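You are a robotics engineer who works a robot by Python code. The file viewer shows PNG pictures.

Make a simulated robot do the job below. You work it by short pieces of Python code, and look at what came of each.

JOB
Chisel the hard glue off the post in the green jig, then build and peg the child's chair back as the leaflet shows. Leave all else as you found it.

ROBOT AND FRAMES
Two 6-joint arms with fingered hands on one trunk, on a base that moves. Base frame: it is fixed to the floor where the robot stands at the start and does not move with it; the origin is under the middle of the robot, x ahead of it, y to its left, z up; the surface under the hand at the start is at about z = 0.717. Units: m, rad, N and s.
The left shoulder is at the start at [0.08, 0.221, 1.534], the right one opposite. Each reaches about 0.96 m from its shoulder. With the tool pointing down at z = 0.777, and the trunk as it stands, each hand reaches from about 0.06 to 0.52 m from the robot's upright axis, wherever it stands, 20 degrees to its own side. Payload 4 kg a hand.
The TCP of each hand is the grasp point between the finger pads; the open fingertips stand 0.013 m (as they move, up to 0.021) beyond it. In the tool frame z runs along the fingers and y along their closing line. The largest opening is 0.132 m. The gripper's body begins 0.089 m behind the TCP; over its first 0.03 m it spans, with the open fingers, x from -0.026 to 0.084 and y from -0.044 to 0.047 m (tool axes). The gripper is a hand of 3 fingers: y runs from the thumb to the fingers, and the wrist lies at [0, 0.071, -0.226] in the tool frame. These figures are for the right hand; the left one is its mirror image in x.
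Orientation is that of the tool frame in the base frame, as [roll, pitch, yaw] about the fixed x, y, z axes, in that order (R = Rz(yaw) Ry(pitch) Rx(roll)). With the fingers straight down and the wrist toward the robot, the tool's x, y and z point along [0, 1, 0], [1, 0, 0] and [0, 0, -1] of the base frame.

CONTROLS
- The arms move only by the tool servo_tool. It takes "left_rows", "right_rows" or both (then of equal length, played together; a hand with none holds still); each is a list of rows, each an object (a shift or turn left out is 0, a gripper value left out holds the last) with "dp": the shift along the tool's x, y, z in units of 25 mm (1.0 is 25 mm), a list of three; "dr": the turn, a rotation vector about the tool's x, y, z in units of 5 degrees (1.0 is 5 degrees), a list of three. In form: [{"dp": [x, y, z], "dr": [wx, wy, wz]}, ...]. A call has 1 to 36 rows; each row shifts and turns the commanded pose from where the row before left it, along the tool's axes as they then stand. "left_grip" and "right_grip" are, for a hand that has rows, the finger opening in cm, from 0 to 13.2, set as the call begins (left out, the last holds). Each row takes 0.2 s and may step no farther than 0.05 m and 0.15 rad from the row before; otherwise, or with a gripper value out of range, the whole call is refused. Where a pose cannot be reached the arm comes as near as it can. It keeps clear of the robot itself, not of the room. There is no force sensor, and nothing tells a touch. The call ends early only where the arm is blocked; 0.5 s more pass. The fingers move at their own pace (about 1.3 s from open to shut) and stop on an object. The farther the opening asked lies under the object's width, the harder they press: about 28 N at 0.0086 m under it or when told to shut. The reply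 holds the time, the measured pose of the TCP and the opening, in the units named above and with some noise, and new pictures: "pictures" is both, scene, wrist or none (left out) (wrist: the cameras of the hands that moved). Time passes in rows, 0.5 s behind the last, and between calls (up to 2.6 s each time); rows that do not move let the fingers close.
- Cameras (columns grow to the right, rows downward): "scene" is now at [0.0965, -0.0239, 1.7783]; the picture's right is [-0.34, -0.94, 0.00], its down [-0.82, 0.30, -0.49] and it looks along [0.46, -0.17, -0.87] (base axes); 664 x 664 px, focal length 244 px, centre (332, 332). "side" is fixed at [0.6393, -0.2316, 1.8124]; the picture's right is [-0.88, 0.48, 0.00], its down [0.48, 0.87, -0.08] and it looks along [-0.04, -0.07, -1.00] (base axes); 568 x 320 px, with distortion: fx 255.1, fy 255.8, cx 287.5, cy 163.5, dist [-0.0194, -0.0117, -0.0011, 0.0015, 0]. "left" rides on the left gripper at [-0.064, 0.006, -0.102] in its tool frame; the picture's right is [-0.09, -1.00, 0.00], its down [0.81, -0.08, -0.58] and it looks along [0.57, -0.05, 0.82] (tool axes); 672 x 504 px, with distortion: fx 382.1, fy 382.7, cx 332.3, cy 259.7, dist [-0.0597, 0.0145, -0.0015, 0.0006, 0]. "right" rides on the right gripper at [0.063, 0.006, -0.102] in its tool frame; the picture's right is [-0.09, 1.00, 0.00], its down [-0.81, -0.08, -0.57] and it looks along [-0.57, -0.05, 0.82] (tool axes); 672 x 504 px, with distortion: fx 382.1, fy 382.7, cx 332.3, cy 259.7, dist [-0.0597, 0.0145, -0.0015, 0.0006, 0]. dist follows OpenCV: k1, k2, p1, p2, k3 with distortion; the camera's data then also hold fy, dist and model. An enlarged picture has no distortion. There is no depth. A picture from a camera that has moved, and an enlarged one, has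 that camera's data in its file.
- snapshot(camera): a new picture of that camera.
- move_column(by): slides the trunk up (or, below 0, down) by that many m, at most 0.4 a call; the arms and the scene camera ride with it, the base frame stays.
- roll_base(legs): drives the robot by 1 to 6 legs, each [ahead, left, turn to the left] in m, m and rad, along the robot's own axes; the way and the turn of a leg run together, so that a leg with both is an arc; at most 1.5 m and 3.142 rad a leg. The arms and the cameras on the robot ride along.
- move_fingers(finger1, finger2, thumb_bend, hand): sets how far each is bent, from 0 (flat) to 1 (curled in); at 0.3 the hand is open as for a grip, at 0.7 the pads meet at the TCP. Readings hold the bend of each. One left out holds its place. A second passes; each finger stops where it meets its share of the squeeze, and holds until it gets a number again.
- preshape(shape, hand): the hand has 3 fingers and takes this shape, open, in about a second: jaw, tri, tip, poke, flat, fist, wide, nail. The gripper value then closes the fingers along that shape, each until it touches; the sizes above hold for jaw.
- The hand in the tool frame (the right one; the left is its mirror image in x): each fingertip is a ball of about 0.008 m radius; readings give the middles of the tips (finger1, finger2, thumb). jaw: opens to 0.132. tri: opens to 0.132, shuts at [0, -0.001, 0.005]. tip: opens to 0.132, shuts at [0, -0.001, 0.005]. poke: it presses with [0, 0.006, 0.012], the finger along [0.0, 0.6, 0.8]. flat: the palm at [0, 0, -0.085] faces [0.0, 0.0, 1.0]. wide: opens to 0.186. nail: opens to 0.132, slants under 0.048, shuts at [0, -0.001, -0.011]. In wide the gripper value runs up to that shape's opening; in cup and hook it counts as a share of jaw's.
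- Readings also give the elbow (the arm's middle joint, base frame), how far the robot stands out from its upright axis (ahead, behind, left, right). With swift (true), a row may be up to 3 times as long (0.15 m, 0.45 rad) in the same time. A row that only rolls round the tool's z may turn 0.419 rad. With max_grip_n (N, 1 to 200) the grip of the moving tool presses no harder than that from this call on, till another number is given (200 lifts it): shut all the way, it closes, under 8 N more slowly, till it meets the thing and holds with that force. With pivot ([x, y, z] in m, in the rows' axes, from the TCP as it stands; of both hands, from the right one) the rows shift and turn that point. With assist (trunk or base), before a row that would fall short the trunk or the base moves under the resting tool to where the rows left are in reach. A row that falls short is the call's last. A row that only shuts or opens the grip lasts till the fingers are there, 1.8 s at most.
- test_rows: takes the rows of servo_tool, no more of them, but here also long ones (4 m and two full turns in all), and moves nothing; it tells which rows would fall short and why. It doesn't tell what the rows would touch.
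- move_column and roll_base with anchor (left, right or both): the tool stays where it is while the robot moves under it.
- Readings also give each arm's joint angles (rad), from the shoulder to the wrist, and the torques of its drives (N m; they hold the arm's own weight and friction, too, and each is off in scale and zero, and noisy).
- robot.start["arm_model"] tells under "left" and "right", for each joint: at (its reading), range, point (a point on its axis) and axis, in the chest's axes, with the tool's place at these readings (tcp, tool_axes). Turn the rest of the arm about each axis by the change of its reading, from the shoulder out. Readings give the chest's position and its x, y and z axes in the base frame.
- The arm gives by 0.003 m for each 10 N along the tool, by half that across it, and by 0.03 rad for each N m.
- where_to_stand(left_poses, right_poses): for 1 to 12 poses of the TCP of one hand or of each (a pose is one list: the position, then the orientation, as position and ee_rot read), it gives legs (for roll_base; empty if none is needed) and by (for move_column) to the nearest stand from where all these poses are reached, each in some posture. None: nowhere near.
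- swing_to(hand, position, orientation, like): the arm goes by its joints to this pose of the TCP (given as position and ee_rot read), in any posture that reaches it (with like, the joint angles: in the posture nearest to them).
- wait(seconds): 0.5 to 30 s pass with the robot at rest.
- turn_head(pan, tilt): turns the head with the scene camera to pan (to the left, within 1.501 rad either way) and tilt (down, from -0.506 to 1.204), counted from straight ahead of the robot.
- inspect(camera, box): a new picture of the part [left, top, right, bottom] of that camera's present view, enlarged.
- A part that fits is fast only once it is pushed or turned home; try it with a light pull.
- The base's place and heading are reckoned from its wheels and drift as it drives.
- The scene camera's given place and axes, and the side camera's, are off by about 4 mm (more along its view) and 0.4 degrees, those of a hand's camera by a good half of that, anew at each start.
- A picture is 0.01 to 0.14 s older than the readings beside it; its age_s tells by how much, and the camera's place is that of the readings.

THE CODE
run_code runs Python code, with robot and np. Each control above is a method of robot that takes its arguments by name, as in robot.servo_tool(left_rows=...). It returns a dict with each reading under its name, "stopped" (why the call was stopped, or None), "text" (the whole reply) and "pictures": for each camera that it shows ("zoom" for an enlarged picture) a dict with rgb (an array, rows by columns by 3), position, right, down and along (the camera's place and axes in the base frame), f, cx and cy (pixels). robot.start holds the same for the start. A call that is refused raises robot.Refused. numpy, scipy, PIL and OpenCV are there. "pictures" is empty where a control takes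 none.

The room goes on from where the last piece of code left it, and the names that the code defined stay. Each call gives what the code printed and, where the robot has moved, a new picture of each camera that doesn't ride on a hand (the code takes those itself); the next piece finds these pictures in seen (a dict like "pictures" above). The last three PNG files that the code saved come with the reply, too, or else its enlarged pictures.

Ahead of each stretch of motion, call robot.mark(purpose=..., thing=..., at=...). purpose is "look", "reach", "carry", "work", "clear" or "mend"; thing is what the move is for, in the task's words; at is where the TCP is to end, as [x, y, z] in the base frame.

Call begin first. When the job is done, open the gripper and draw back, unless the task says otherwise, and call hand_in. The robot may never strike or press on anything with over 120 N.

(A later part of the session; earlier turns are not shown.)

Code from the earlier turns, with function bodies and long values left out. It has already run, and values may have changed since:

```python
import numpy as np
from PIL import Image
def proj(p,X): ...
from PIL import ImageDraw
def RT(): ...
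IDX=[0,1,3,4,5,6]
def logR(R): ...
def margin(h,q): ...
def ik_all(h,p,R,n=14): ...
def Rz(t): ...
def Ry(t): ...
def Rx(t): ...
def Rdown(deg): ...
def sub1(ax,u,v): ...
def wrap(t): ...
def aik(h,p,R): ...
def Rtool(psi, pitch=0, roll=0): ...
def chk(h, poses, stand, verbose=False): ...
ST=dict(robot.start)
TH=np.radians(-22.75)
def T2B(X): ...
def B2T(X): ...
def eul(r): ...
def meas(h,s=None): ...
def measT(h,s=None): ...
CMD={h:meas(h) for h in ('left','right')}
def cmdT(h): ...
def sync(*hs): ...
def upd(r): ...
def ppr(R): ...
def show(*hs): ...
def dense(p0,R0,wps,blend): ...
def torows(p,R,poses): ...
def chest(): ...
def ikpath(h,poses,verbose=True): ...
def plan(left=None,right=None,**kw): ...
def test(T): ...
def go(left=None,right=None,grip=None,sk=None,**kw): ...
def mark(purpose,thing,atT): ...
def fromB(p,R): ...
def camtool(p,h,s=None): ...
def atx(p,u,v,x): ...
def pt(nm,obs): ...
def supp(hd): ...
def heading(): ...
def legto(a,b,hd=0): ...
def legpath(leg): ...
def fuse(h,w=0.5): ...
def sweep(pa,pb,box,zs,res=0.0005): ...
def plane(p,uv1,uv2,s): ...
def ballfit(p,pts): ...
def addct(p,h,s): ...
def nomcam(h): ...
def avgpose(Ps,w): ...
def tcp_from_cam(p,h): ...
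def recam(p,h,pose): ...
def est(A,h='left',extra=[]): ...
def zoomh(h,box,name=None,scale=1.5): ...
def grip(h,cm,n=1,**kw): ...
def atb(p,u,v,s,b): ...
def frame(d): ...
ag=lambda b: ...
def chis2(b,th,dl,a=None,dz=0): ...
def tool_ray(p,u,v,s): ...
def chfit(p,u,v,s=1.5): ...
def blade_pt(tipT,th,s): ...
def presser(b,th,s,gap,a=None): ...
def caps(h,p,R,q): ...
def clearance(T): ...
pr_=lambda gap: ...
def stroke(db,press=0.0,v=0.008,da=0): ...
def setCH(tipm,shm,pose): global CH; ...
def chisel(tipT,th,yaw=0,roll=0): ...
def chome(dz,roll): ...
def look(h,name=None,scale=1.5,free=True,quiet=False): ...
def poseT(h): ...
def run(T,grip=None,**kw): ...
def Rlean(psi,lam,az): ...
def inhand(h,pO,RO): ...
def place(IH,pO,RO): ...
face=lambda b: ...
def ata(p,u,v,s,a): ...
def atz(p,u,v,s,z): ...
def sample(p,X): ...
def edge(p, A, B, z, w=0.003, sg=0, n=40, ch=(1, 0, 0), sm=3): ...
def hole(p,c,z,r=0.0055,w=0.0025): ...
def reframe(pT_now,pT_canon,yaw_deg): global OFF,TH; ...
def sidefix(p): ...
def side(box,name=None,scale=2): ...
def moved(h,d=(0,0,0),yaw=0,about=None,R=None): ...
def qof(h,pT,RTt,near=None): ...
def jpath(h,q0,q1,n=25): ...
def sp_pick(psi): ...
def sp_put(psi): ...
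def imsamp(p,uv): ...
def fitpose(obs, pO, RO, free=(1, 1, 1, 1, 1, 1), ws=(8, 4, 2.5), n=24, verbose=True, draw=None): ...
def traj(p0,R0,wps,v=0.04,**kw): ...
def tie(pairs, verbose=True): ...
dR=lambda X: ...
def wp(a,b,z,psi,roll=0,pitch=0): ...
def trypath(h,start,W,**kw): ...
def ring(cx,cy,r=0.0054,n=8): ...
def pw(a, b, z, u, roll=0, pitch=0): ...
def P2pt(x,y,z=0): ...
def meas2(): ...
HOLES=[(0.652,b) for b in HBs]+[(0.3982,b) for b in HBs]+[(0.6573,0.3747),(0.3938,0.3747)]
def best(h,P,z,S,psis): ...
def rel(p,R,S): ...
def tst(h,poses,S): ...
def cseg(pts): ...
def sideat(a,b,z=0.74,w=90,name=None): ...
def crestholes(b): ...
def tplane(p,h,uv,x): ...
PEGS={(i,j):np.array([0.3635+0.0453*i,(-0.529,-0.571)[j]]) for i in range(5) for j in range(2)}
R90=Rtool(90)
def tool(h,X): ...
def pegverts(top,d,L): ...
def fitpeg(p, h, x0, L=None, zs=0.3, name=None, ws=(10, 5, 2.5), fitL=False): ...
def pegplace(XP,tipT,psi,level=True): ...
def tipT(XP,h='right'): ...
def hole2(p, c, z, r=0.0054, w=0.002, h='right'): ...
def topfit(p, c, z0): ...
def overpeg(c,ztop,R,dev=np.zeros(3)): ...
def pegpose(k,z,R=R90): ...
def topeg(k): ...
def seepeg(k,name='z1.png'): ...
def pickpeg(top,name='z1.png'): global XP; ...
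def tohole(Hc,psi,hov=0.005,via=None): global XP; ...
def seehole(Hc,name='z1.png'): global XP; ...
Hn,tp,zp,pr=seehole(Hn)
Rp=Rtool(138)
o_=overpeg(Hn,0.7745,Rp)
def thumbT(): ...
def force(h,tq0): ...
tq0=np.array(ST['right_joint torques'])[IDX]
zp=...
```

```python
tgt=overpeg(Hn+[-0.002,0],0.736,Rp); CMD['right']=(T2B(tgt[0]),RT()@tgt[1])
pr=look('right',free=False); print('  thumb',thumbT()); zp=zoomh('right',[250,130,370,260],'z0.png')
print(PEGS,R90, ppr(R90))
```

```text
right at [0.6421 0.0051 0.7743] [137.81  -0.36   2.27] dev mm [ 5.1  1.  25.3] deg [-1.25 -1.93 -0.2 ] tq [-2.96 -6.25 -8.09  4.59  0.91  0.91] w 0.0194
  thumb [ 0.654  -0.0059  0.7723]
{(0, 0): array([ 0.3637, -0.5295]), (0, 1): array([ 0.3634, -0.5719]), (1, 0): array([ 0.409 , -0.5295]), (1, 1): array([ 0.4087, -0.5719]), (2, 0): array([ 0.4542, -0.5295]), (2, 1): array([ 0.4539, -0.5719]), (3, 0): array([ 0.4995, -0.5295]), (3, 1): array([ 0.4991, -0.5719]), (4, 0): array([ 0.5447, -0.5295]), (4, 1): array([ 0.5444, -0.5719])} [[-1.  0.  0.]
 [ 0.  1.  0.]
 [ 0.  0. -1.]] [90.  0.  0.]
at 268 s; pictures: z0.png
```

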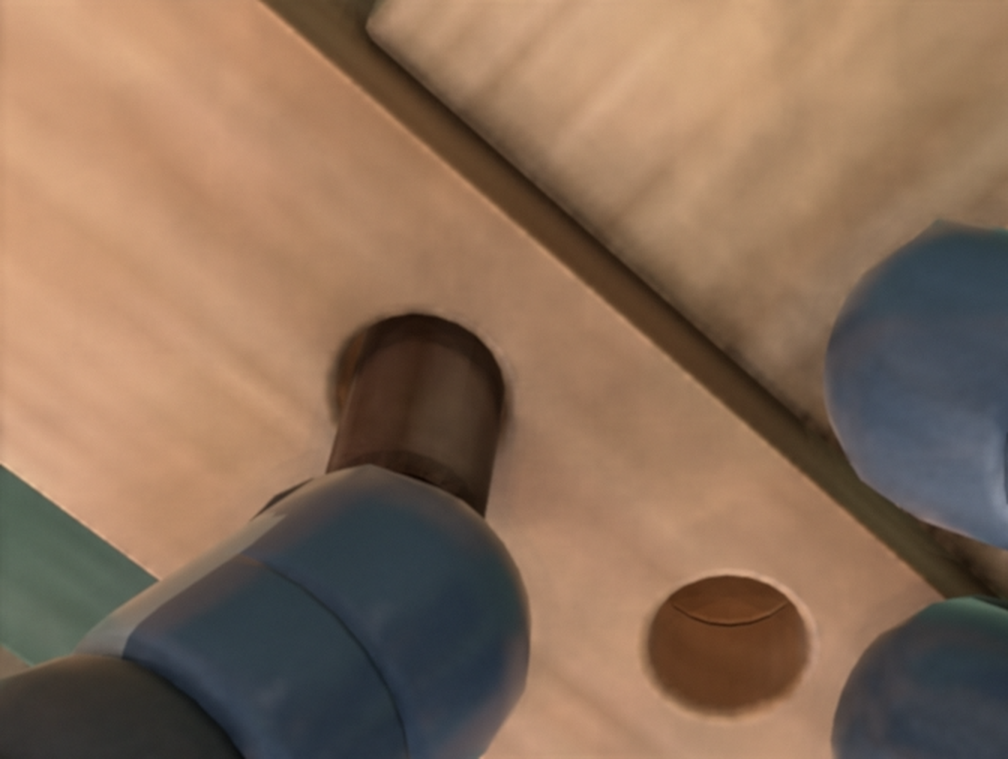

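```python
def topeg(k):
    mark('reach','peg',pegpose(k,0.7475)[0]); cP,cR=cmdT('right'); e=pegpose(k,0.772)
    d=e[0]-cP; d[2]=0; n=np.linalg.norm(d); d/=n
    W=[(np.array([cP[0],cP[1],0.812]),cR),(np.array([*(e[0]-d*0.06)[:2],0.797]),R90),e]
    go(right=W,v=0.047,blend=0.022)
k=(3,1); topeg(k); print(ST['robot x, y, heading'],ST['chest position'],ST['right_fingertips']); top=seepeg(k)
```

```text
[0.0793, 0.0182, -0.773] [0.0815, 0.0165, 1.3569] [[0.0122, 0.0173, 0.0057], [-0.0119, 0.016, 0.0052], [0.0007, -0.0179, 0.0042]]
  right at [ 0.5072 -0.5708  0.7716] [90.29 -0.12  0.09] dev mm [ 1.6  1.1 -0.4] deg [-0.09 -0.12  0.29] tq [ 0.22 16.43  8.65 -0.48  0.4   0.09] w 0.017
 peg top [ 0.5005 -0.5721] in tool [ 6.4 -1.1 21.2]
at 272 s; pictures: scene, side, z1.png
```

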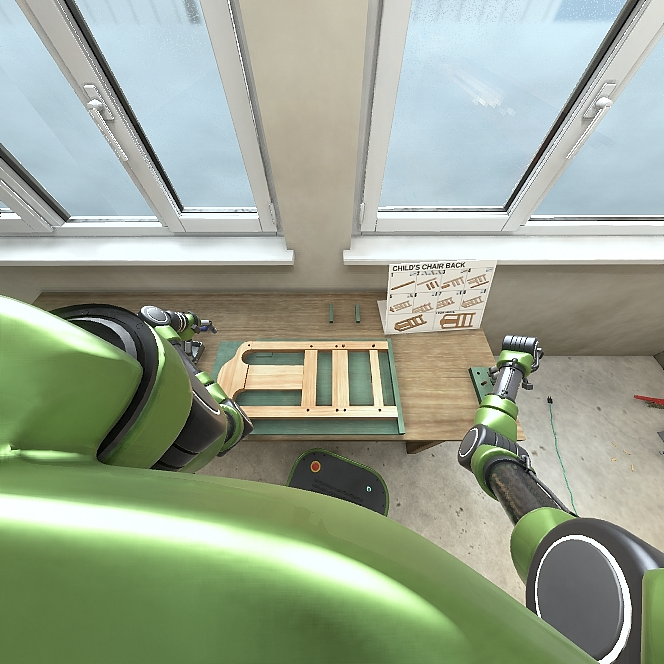

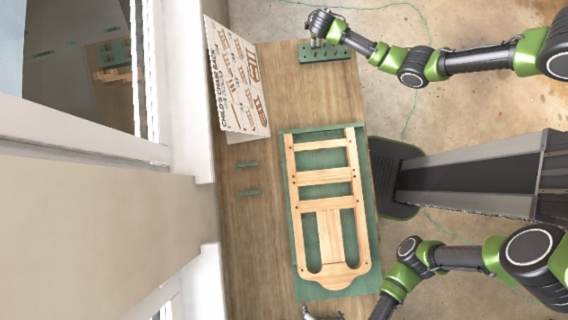

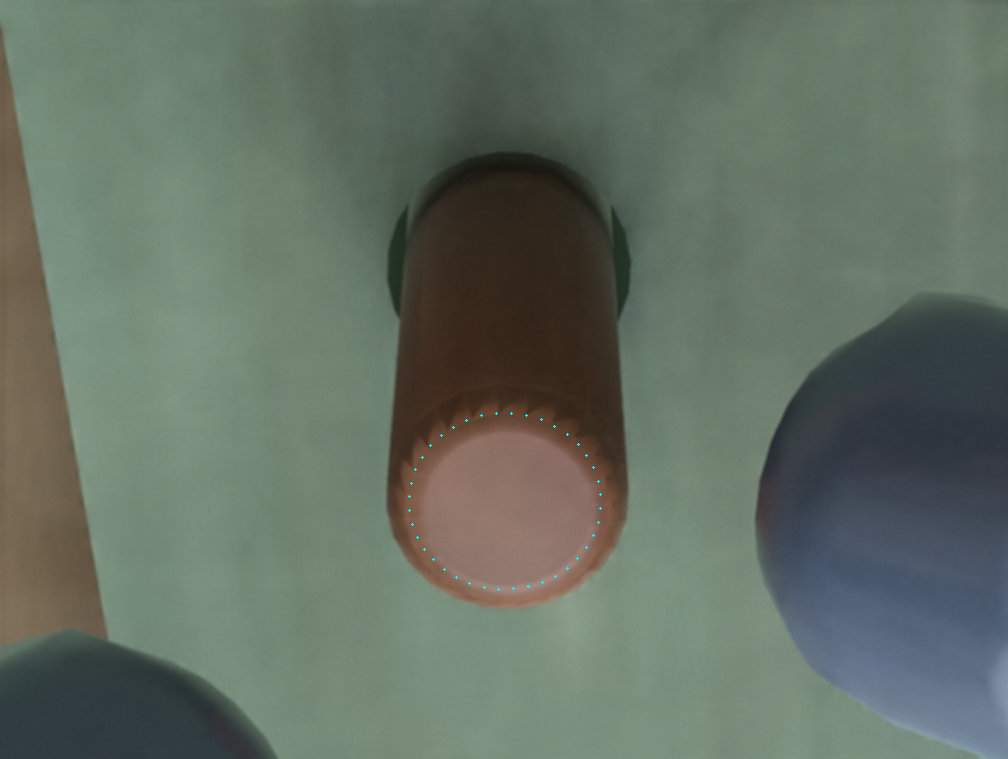

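```python
zp=pickpeg(top)
XP=fitpeg(zp,'right',[7.8,0.8,-5.5,5.5,-1.6],zs=0.1,name='z1.png')
S=(*B2T(ST['chest position'])[:2],np.degrees(heading()-TH),ST['chest position'][2])
for i in (1,0):
    for ps_ in (130,140,150,160,170):
        tg=pegplace(XP,[*HOLES[i],0.753],ps_); pp=overpeg(HOLES[i],0.748,Rtool(ps_))
        m=chk('right',[(tg[0]+[0,0,0.035],tg[1]),(tg[0]-[0,0,0.022],tg[1]),pp],S); print(i,ps_,round(m[0],2),[None if q is None else np.round(q[[2,5]],2) for q in m[1]])
```

```text
right at [ 0.506  -0.5719  0.7461] [90.32 -0.07  0.06] dev mm [-1.   0.1 -1.4] deg [0.02 0.03 0.08] tq [ 0.43 17.45  8.02 -0.46  0.41  0.09] w 0.017
  [[0.0113, 0.0115, 0.0072], [-0.0119, 0.016, 0.0052], [0.0001, -0.0079, 0.0054]] [0.67, 0.65, 0.7]
  right at [ 0.5065 -0.572   0.7991] [90.28 -0.14  0.04] dev mm [ 0.1 -0.   0.4] deg [ 0.02 -0.06 -0.01] tq [ 0.79 17.29  8.41 -0.3   0.31  0.02] w 0.0078
 peg top [-8.41  2.   17.38] tip [-5.06 -1.56] tilt deg [ 4.7 -5. ] n 147 res 0.55
 peg top [ 7.41  1.38 -5.33] tip [ 3.92 -0.84] tilt deg [-4.9 -3.1] n 72 res 0.57
1 130 -1 [array([ 0.73, -1.78]), None, array([ 0.7 , -1.61])]
1 140 0.03 [array([ 0.82, -1.95]), array([ 0.48, -1.79]), array([ 0.82, -1.79])]
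1 150 0.18 [array([ 0.91, -2.12]), array([ 0.63, -1.98]), array([ 0.92, -1.98])]
1 160 0.29 [array([ 0.98, -2.3 ]), array([ 0.74, -2.18]), array([ 1.  , -2.17])]
1 170 0.37 [array([ 1.05, -2.48]), array([ 0.82, -2.38]), array([ 1.06, -2.39])]
0 130 -1 [None, None, None]
0 140 -1 [None, None, None]
0 150 -1 [None, None, array([ 0.3 , -1.64])]
0 160 -1 [array([ 0.51, -2.04]), None, array([ 0.58, -1.91])]
0 170 -1 [array([ 0.65, -2.25]), None, array([ 0.71, -2.13])]
at 276 s; pictures: scene, side, z0.png, z1.png
```

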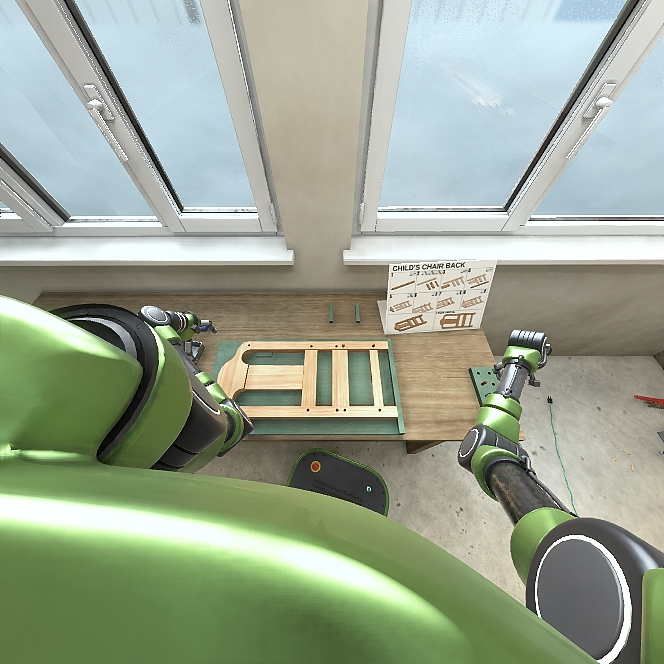

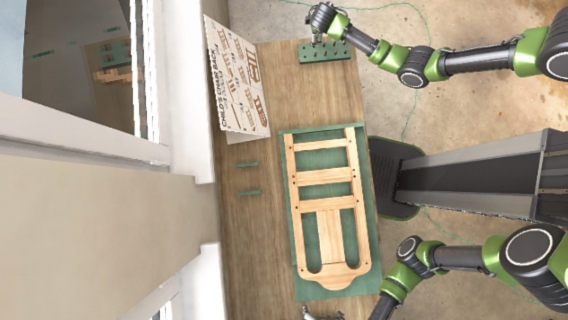

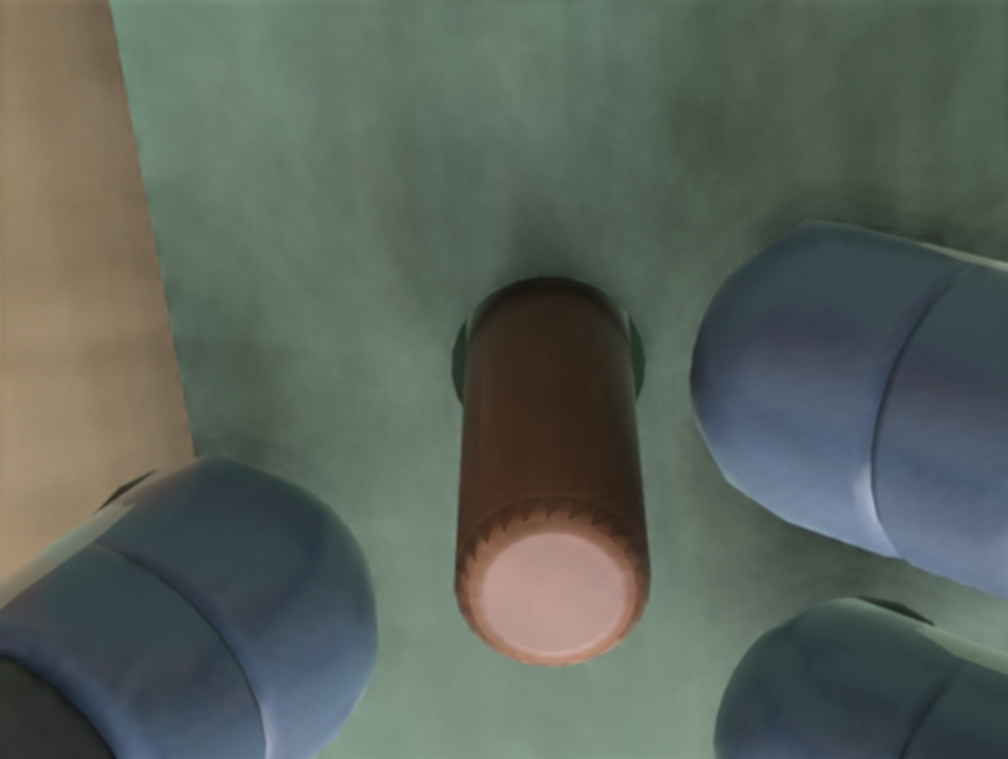

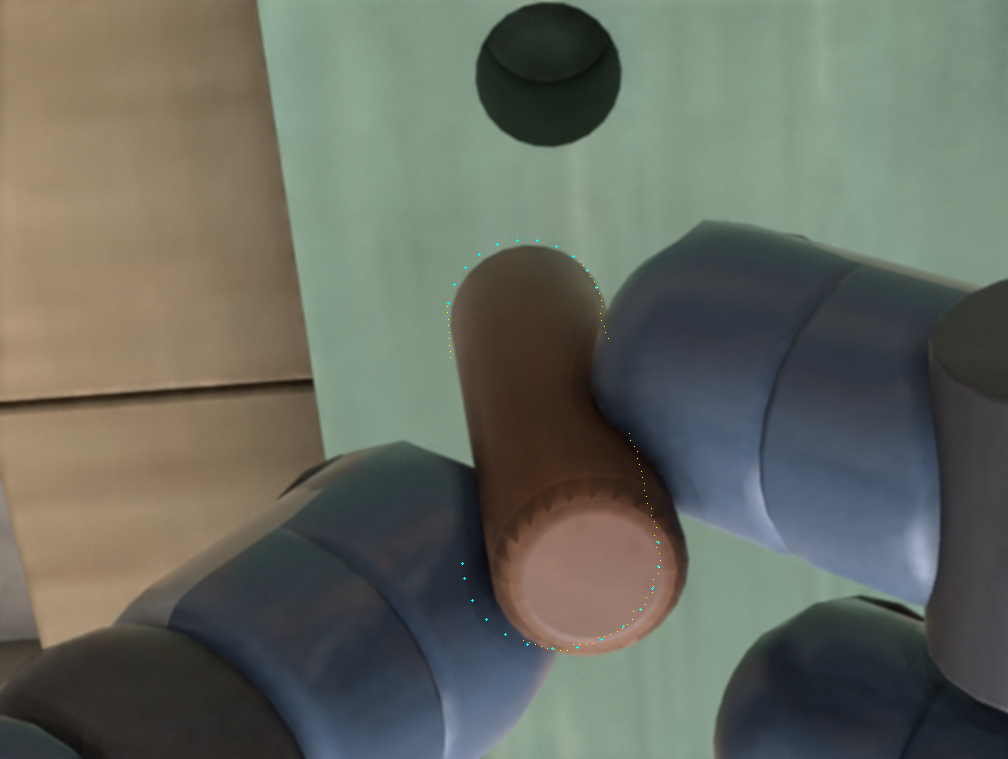

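```python
import io,contextlib,re
def fitpeg2(zp,z0=-6.0,name='z1.png'):
    out=[]
    for x in (6.5,8,9.5):
        for y in (-0.5,1,2.5,4):
            b_=io.StringIO()
            try:
                with contextlib.redirect_stdout(b_): X=fitpeg(zp,'right',[x,y,z0,4.8,-1.2],zs=0.08,ws=(14,8,4,2.5))
            except Exception: continue
            n,res=re.search(r'n (\d+) res ([\d.]+)',b_.getvalue()).groups(); out.append((int(n)/(float(res)+0.3),X))
    X=max(out,key=lambda o_:o_[0])[1]
    return fitpeg(zp,'right',X,zs=0.3,ws=(4,2.5),name=name)
XP=fitpeg2(zp)
for i in (1,0):
  for dz in (0,-0.04,-0.07):
    for ps_ in (150,160,170,180):
        tg=pegplace(XP,[*HOLES[i],0.753],ps_); pp=overpeg(HOLES[i],0.748,Rtool(ps_))
        m=chk('right',[(tg[0]+[0,0,0.035],tg[1]),(tg[0]-[0,0,0.022],tg[1]),pp],(*S[:3],S[3]+dz)); print(i,dz,ps_,round(m[0],2),[None if q is None else np.round(q[[2,4,5]],2) for q in m[1]])
```

```text
peg top [ 7.12  2.82 -5.72] tip [ 3.68 -0.68] tilt deg [-4.8 -4.9] n 137 res 0.12
1 0 150 0.14 [array([ 0.88, -1.29, -2.13]), array([ 0.59, -1.1 , -2.  ]), array([ 0.92, -1.13, -1.98])]
1 0 160 0.24 [array([ 0.95, -1.22, -2.31]), array([ 0.69, -1.04, -2.19]), array([ 1.  , -1.05, -2.17])]
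1 0 170 0.32 [array([ 1.01, -1.17, -2.49]), array([ 0.77, -0.99, -2.4 ]), array([ 1.06, -0.97, -2.39])]
1 0 180 0.31 [array([ 1.06, -1.12, -2.69]), array([ 0.84, -0.94, -2.61]), array([ 1.1 , -0.91, -2.62])]
1 -0.04 150 0.36 [array([ 1.01, -1.39, -2.2 ]), array([ 0.81, -1.24, -2.1 ]), array([ 1.07, -1.24, -2.06])]
1 -0.04 160 0.44 [array([ 1.07, -1.33, -2.37]), array([ 0.89, -1.18, -2.28]), array([ 1.14, -1.16, -2.25])]
1 -0.04 170 0.46 [array([ 1.12, -1.27, -2.54]), array([ 0.95, -1.12, -2.47]), array([ 1.19, -1.08, -2.45])]
1 -0.04 180 0.27 [array([ 1.17, -1.22, -2.73]), array([ 1.  , -1.07, -2.67]), array([ 1.23, -1.03, -2.67])]
1 -0.07 150 0.48 [array([ 1.09, -1.46, -2.24]), array([ 0.93, -1.32, -2.15]), array([ 1.17, -1.31, -2.11])]
1 -0.07 160 0.54 [array([ 1.15, -1.4 , -2.41]), array([ 0.99, -1.26, -2.33]), array([ 1.23, -1.23, -2.29])]
1 -0.07 170 0.43 [array([ 1.2 , -1.35, -2.58]), array([ 1.05, -1.2 , -2.51]), array([ 1.28, -1.16, -2.49])]
1 -0.07 180 0.25 [array([ 1.24, -1.3 , -2.75]), array([ 1.1 , -1.15, -2.7 ]), array([ 1.31, -1.11, -2.7 ])]
0 0 150 -1 [None, None, array([ 0.3 , -1.  , -1.64])]
0 0 160 -1 [array([ 0.43, -1.09, -2.04]), None, array([ 0.58, -0.99, -1.91])]
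0 0 170 -1 [array([ 0.59, -1.06, -2.25]), None, array([ 0.71, -0.92, -2.13])]
0 0 180 -1 [array([ 0.69, -1.02, -2.46]), None, array([ 0.79, -0.86, -2.37])]
0 -0.04 150 -1 [array([ 0.57, -1.3 , -1.96]), None, array([ 0.69, -1.19, -1.83])]
0 -0.04 160 -1 [array([ 0.69, -1.25, -2.15]), None, array([ 0.81, -1.12, -2.02])]
0 -0.04 170 0.0 [array([ 0.78, -1.2 , -2.34]), array([ 0.45, -0.98, -2.2 ]), array([ 0.9 , -1.05, -2.23])]
0 -0.04 180 0.14 [array([ 0.86, -1.15, -2.53]), array([ 0.59, -0.96, -2.43]), array([ 0.97, -0.99, -2.45])]
0 -0.07 150 -0.13 [array([ 0.71, -1.39, -2.03]), array([ 0.32, -1.16, -1.86]), array([ 0.83, -1.28, -1.9 ])]
0 -0.07 160 0.09 [array([ 0.8 , -1.33, -2.2 ]), array([ 0.54, -1.15, -2.08]), array([ 0.93, -1.21, -2.09])]
0 -0.07 170 0.21 [array([ 0.88, -1.28, -2.38]), array([ 0.66, -1.11, -2.29]), array([ 1.01, -1.14, -2.28])]
0 -0.07 180 0.3 [array([ 0.95, -1.23, -2.57]), array([ 0.75, -1.07, -2.49]), array([ 1.07, -1.07, -2.49])]
at 276 s; pictures: z1.png
```

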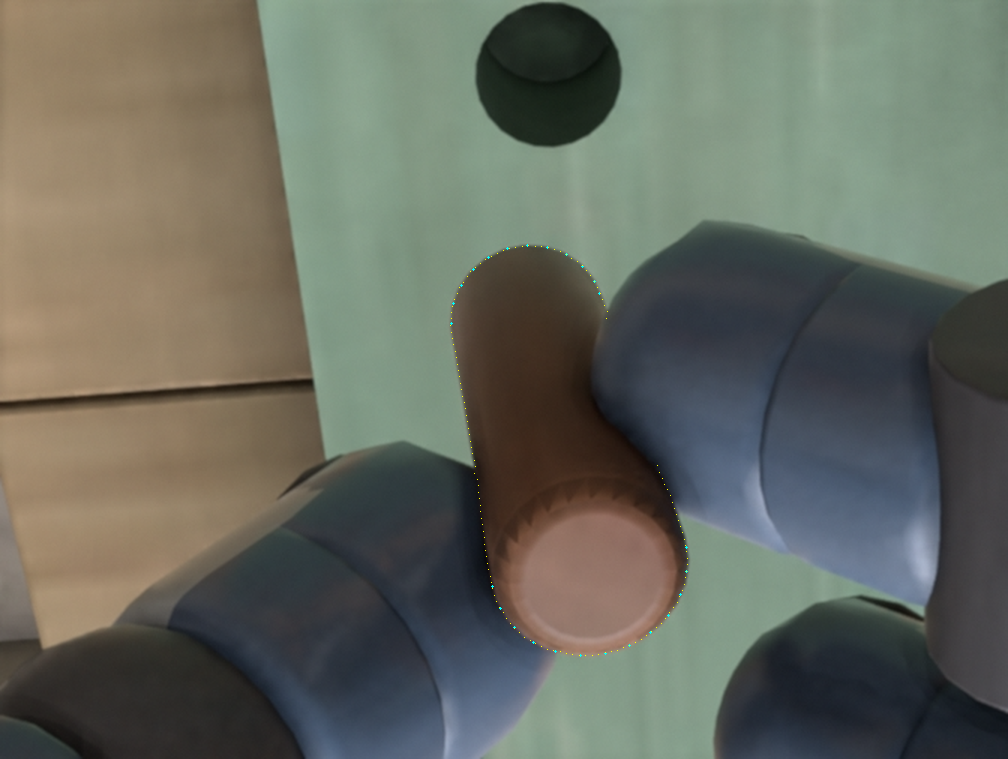

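```python
DH=np.array([0.0,-0.0013])
Hn,tp,zp,pr=tohole(HOLES[1],156,0.005)
```

```text
right at [0.6583 0.0233 0.7882] [155.81   4.77  -4.89] dev mm [ 1.5 -1.1  0.7] deg [ 0.04 -0.05 -0.4 ] tq [ 1.13 20.56  7.65 -0.33  0.37 -0.03] w 0.0077
 peg top [ 7.09  2.85 -5.73] tip [ 3.52 -0.86] tilt deg [-5.  -5.2] n 140 res 0.25
 hole [0.652  0.0188] 5.92 tip [0.6535 0.0185 0.7536] err mm [ 1.5 -0.4] axis [0.4 0.1]
at 280 s; pictures: scene, side, r.png, z1.png
```

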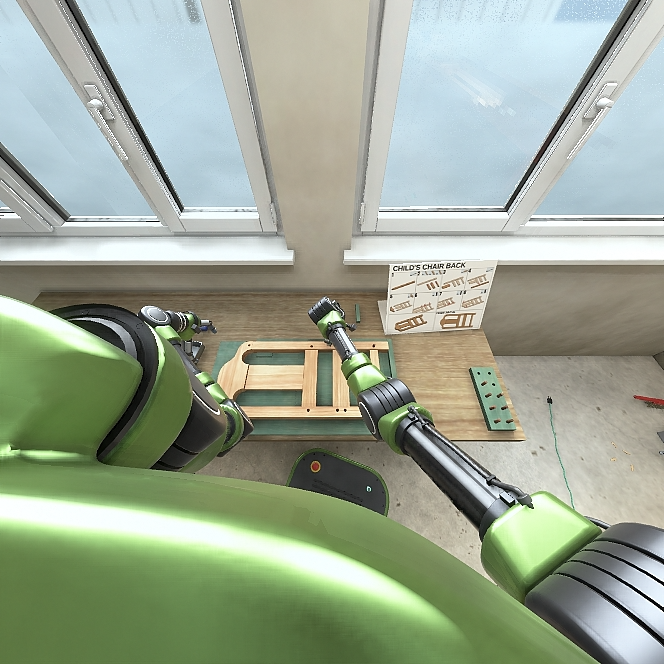

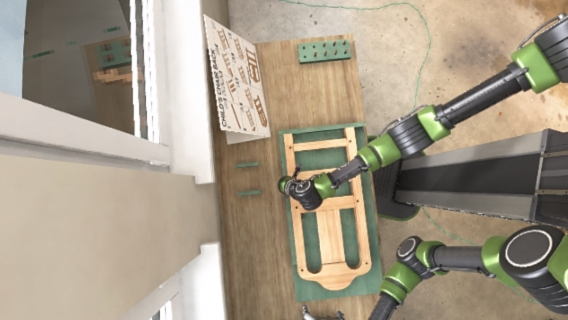

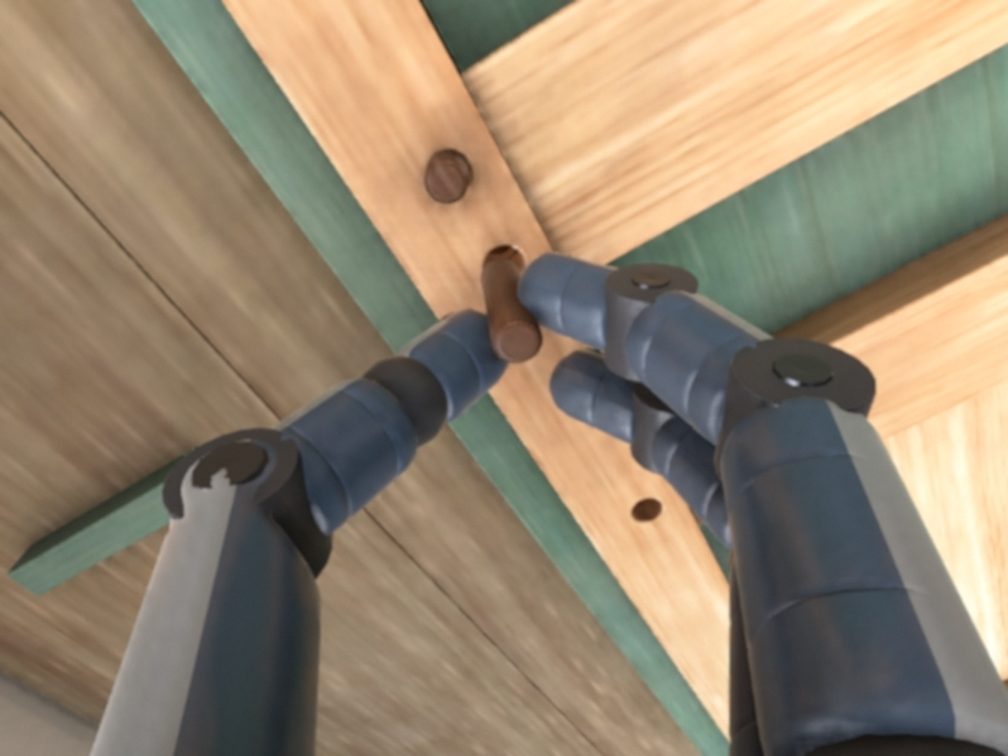

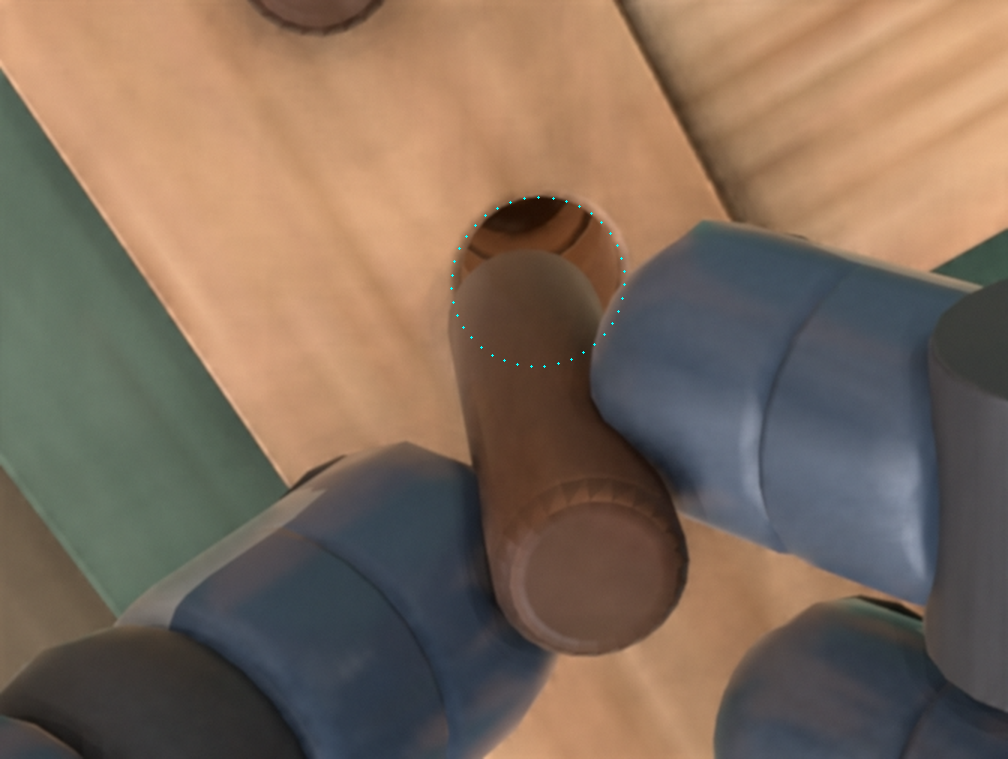

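```python
im=Image.fromarray(zp['rgb']).resize((zp['rgb'].shape[1]*6,zp['rgb'].shape[0]*6),Image.BICUBIC)
arr=np.array(im).astype(float); arr=np.clip((arr/255)**0.55*255*1.2,0,255); im=Image.fromarray(arr.astype('uint8')); dr=ImageDraw.Draw(im)
th=np.linspace(0,2*np.pi,90); D=np.stack([np.cos(th),np.sin(th),0*th],1)
for dep,col in ((0,(0,255,255)),(0.02,(255,0,0)),(0.025,(0,255,0)),(0.03,(255,255,0))):
    for u,v in (proj(zp,T2B(np.array([*Hn,0.748-dep])+0.0059*D))+.5)*6: dr.ellipse([u-1.5,v-1.5,u+1.5,v+1.5],fill=col)
im.crop((1700,600,2600,1300)).save('z2.png')
```

```text
at 280 s; pictures: z2.png
```

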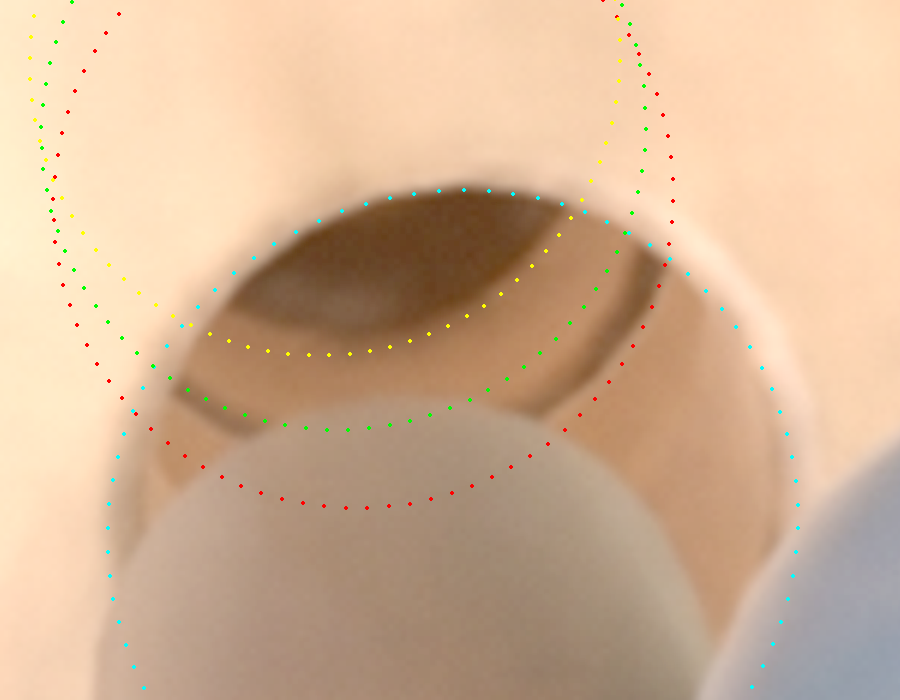

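```python
def lowerpeg(Hn,tp,ze=0.7645):
    d=Hn-tp[:2]; cP,cR=cmdT('right'); e=np.array([cP[0]+d[0],cP[1]+d[1],ze]); mark('work','peg',e)
    go(right=[moved('right',(d[0],d[1],-0.002)),(e,cR)],v=0.005,blend=0.001)
    pr=look('right','r.png',free=False); zp=zoomh('right',[280,130,380,260],'z1.png')
    X2=fitpeg(zp,'right',XP,zs=0.5,ws=(8,4,2.5)); print(' tip',tipT(X2)[0],'slip',np.round(X2-XP,2)); return X2
X2=lowerpeg(Hn,tp)
```

```text
right at [0.6584 0.0233 0.7673] [155.76   4.81  -4.92] dev mm [ 1.8 -0.5  2.8] deg [-0.02  0.04 -0.12] tq [ 0.66 21.68  7.8  -0.51  0.63  0.13] w 0.0077
 peg top [ 6.01  2.49 -3.81] tip [ 2.82 -1.19] tilt deg [-4.5 -5.1] n 141 res 0.86
 tip [0.6541 0.0187 0.7308] slip [-1.08 -0.35  1.92 -0.7  -0.33]
at 282 s; pictures: scene, side, r.png, z1.png
```

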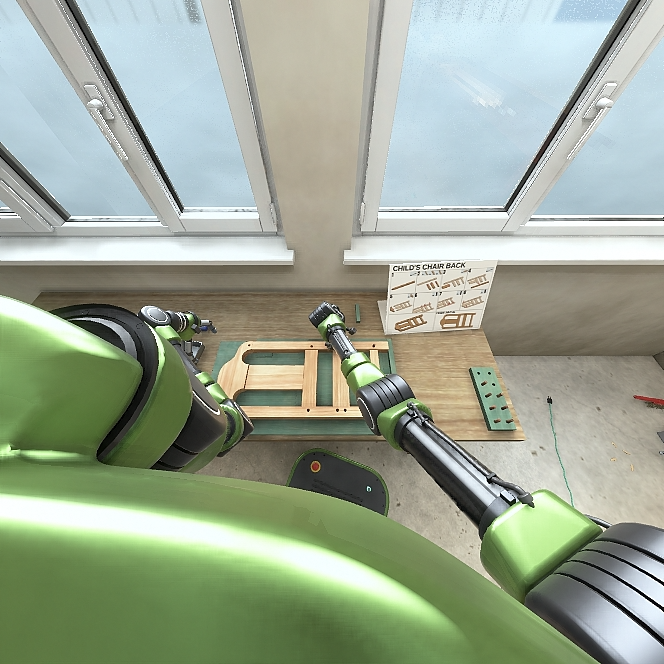

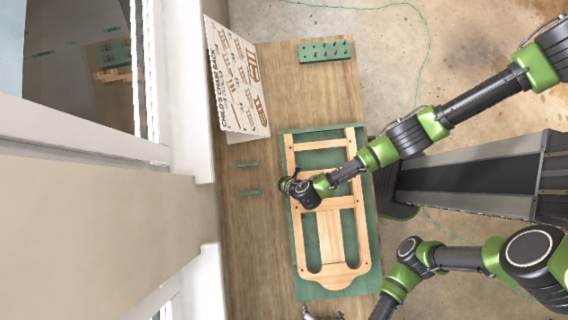

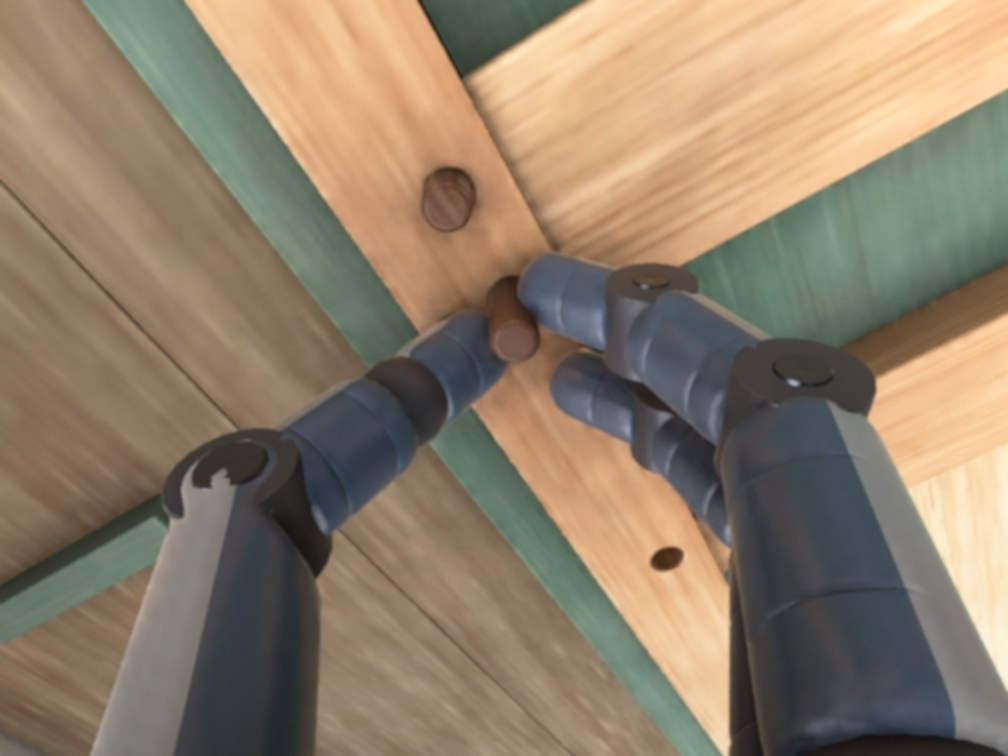

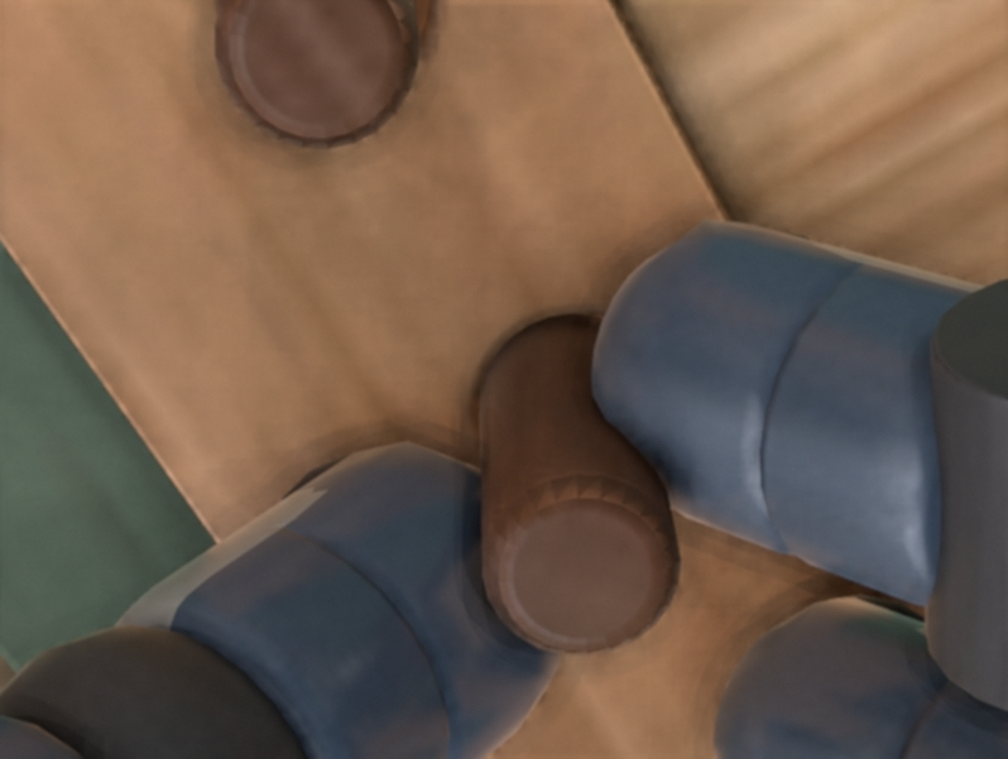

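```python
def overgo(Hn,psi):
    global Rp
    grip('right',1.8)
    pr=look('right',free=False,quiet=True); zp=zoomh('right',[280,130,380,260],'z0.png'); print(' top after release',topfit(zp,Hn,0.772))
    Rp=Rtool(psi); o_=overpeg(Hn,0.7755,Rp); mark('work','peg',o_[0]-[0,0,0.011])
    go(right=[moved('right',(0,0,0.022)),o_],v=0.014,blend=0.006)
    pr=look('right','r.png'); zp=zoomh('right',[250,130,370,260],'z1.png'); print(' thumb',thumbT(),'err',np.round((thumbT()[:2]-Hn)*1e3,1))
overgo(Hn,156)
```

```text
top after release (-0.48773103588107297, np.float64(0.7644999999999991))
  right at [0.6356 0.0261 0.7906] [156.12   0.04   0.08] dev mm [-0.1 -0.   2.1] deg [-0.07 -0.06  0.12] tq [ 0.24 17.78  8.63 -0.4   0.35  0.09] w 0.0175
 thumb [0.6518 0.0191 0.7855] err [-0.2  0.3]
at 285 s; pictures: scene, side, z0.png, r.png, z1.png
```

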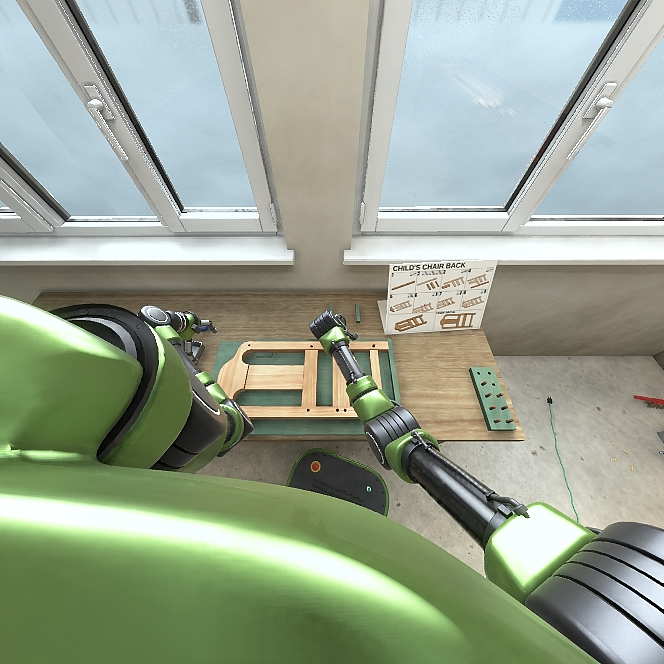

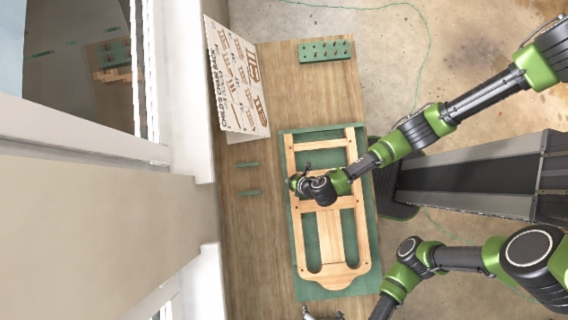

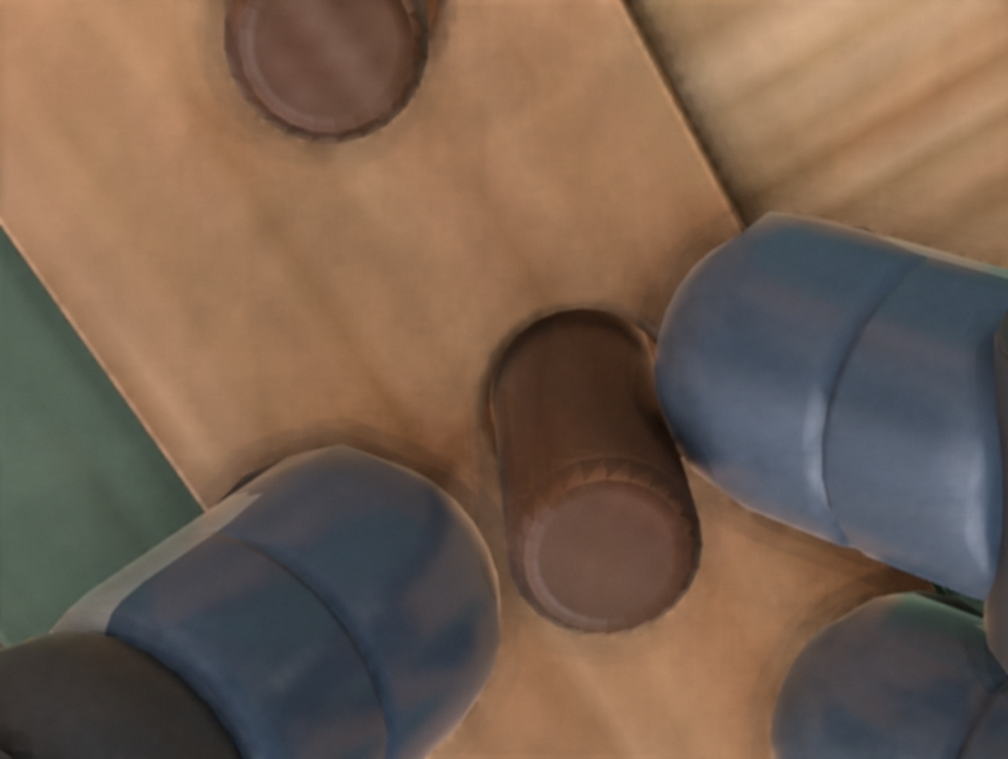

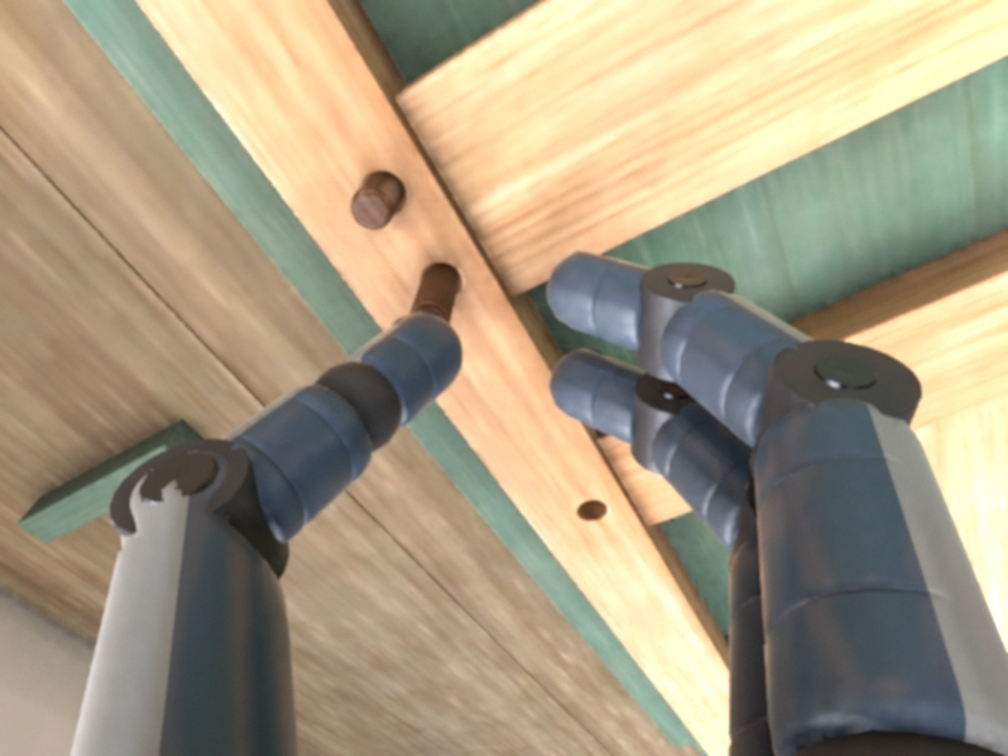

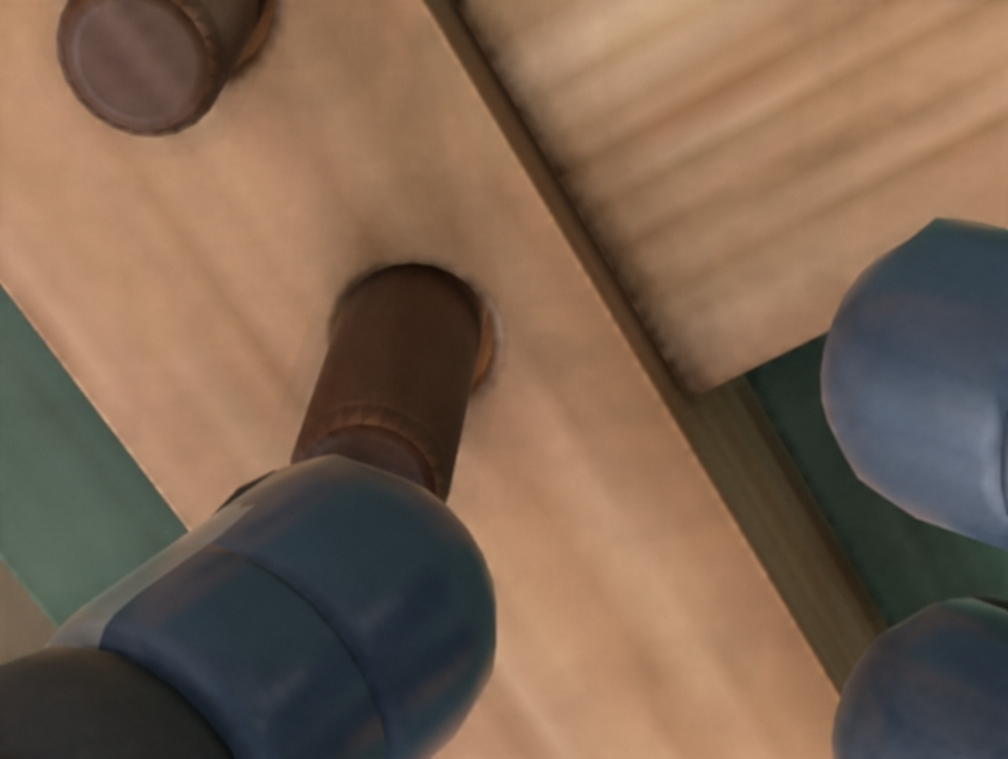

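```python
def pressit(Hn,zt=0.7455,da=(-0.001,0)):
    tq0=np.array(ST['right_joint torques'])[IDX]
    tg=overpeg(Hn+np.array(da),zt,Rp); T=plan(right=[tg],v=0.007)
    a=torows(*CMD['right'],T['right']); tx=robot.test_rows(right_rows=a)['text']; assert tx.startswith('every row is in reach'),tx
    r=upd(robot.servo_tool(right_rows=a)); CMD['right']=T['right'][-1]
    if r.get('stopped'): print('STOPPED',r['stopped'])
    pr=look('right',free=False); print('  thumb',thumbT(),ST['right_fingertips'][2],'dtq',force('right',tq0))
    return zoomh('right',[250,130,370,260],'z1.png')
zp=pressit(Hn)
```

```text
right at [0.6391 0.0248 0.7739] [156.14  -0.17   1.6 ] dev mm [ 4.3 -1.2 15.4] deg [-0.49 -1.54  0.13] tq [-1.47  0.15 -3.8   2.45 -0.46  0.47] w 0.0186
  thumb [0.6506 0.0194 0.7727] [0.0003, -0.0127, 0.0016] dtq [ -1.71 -17.63 -12.43   2.85  -0.81   0.38]
at 286 s; pictures: scene, side, z1.png
```

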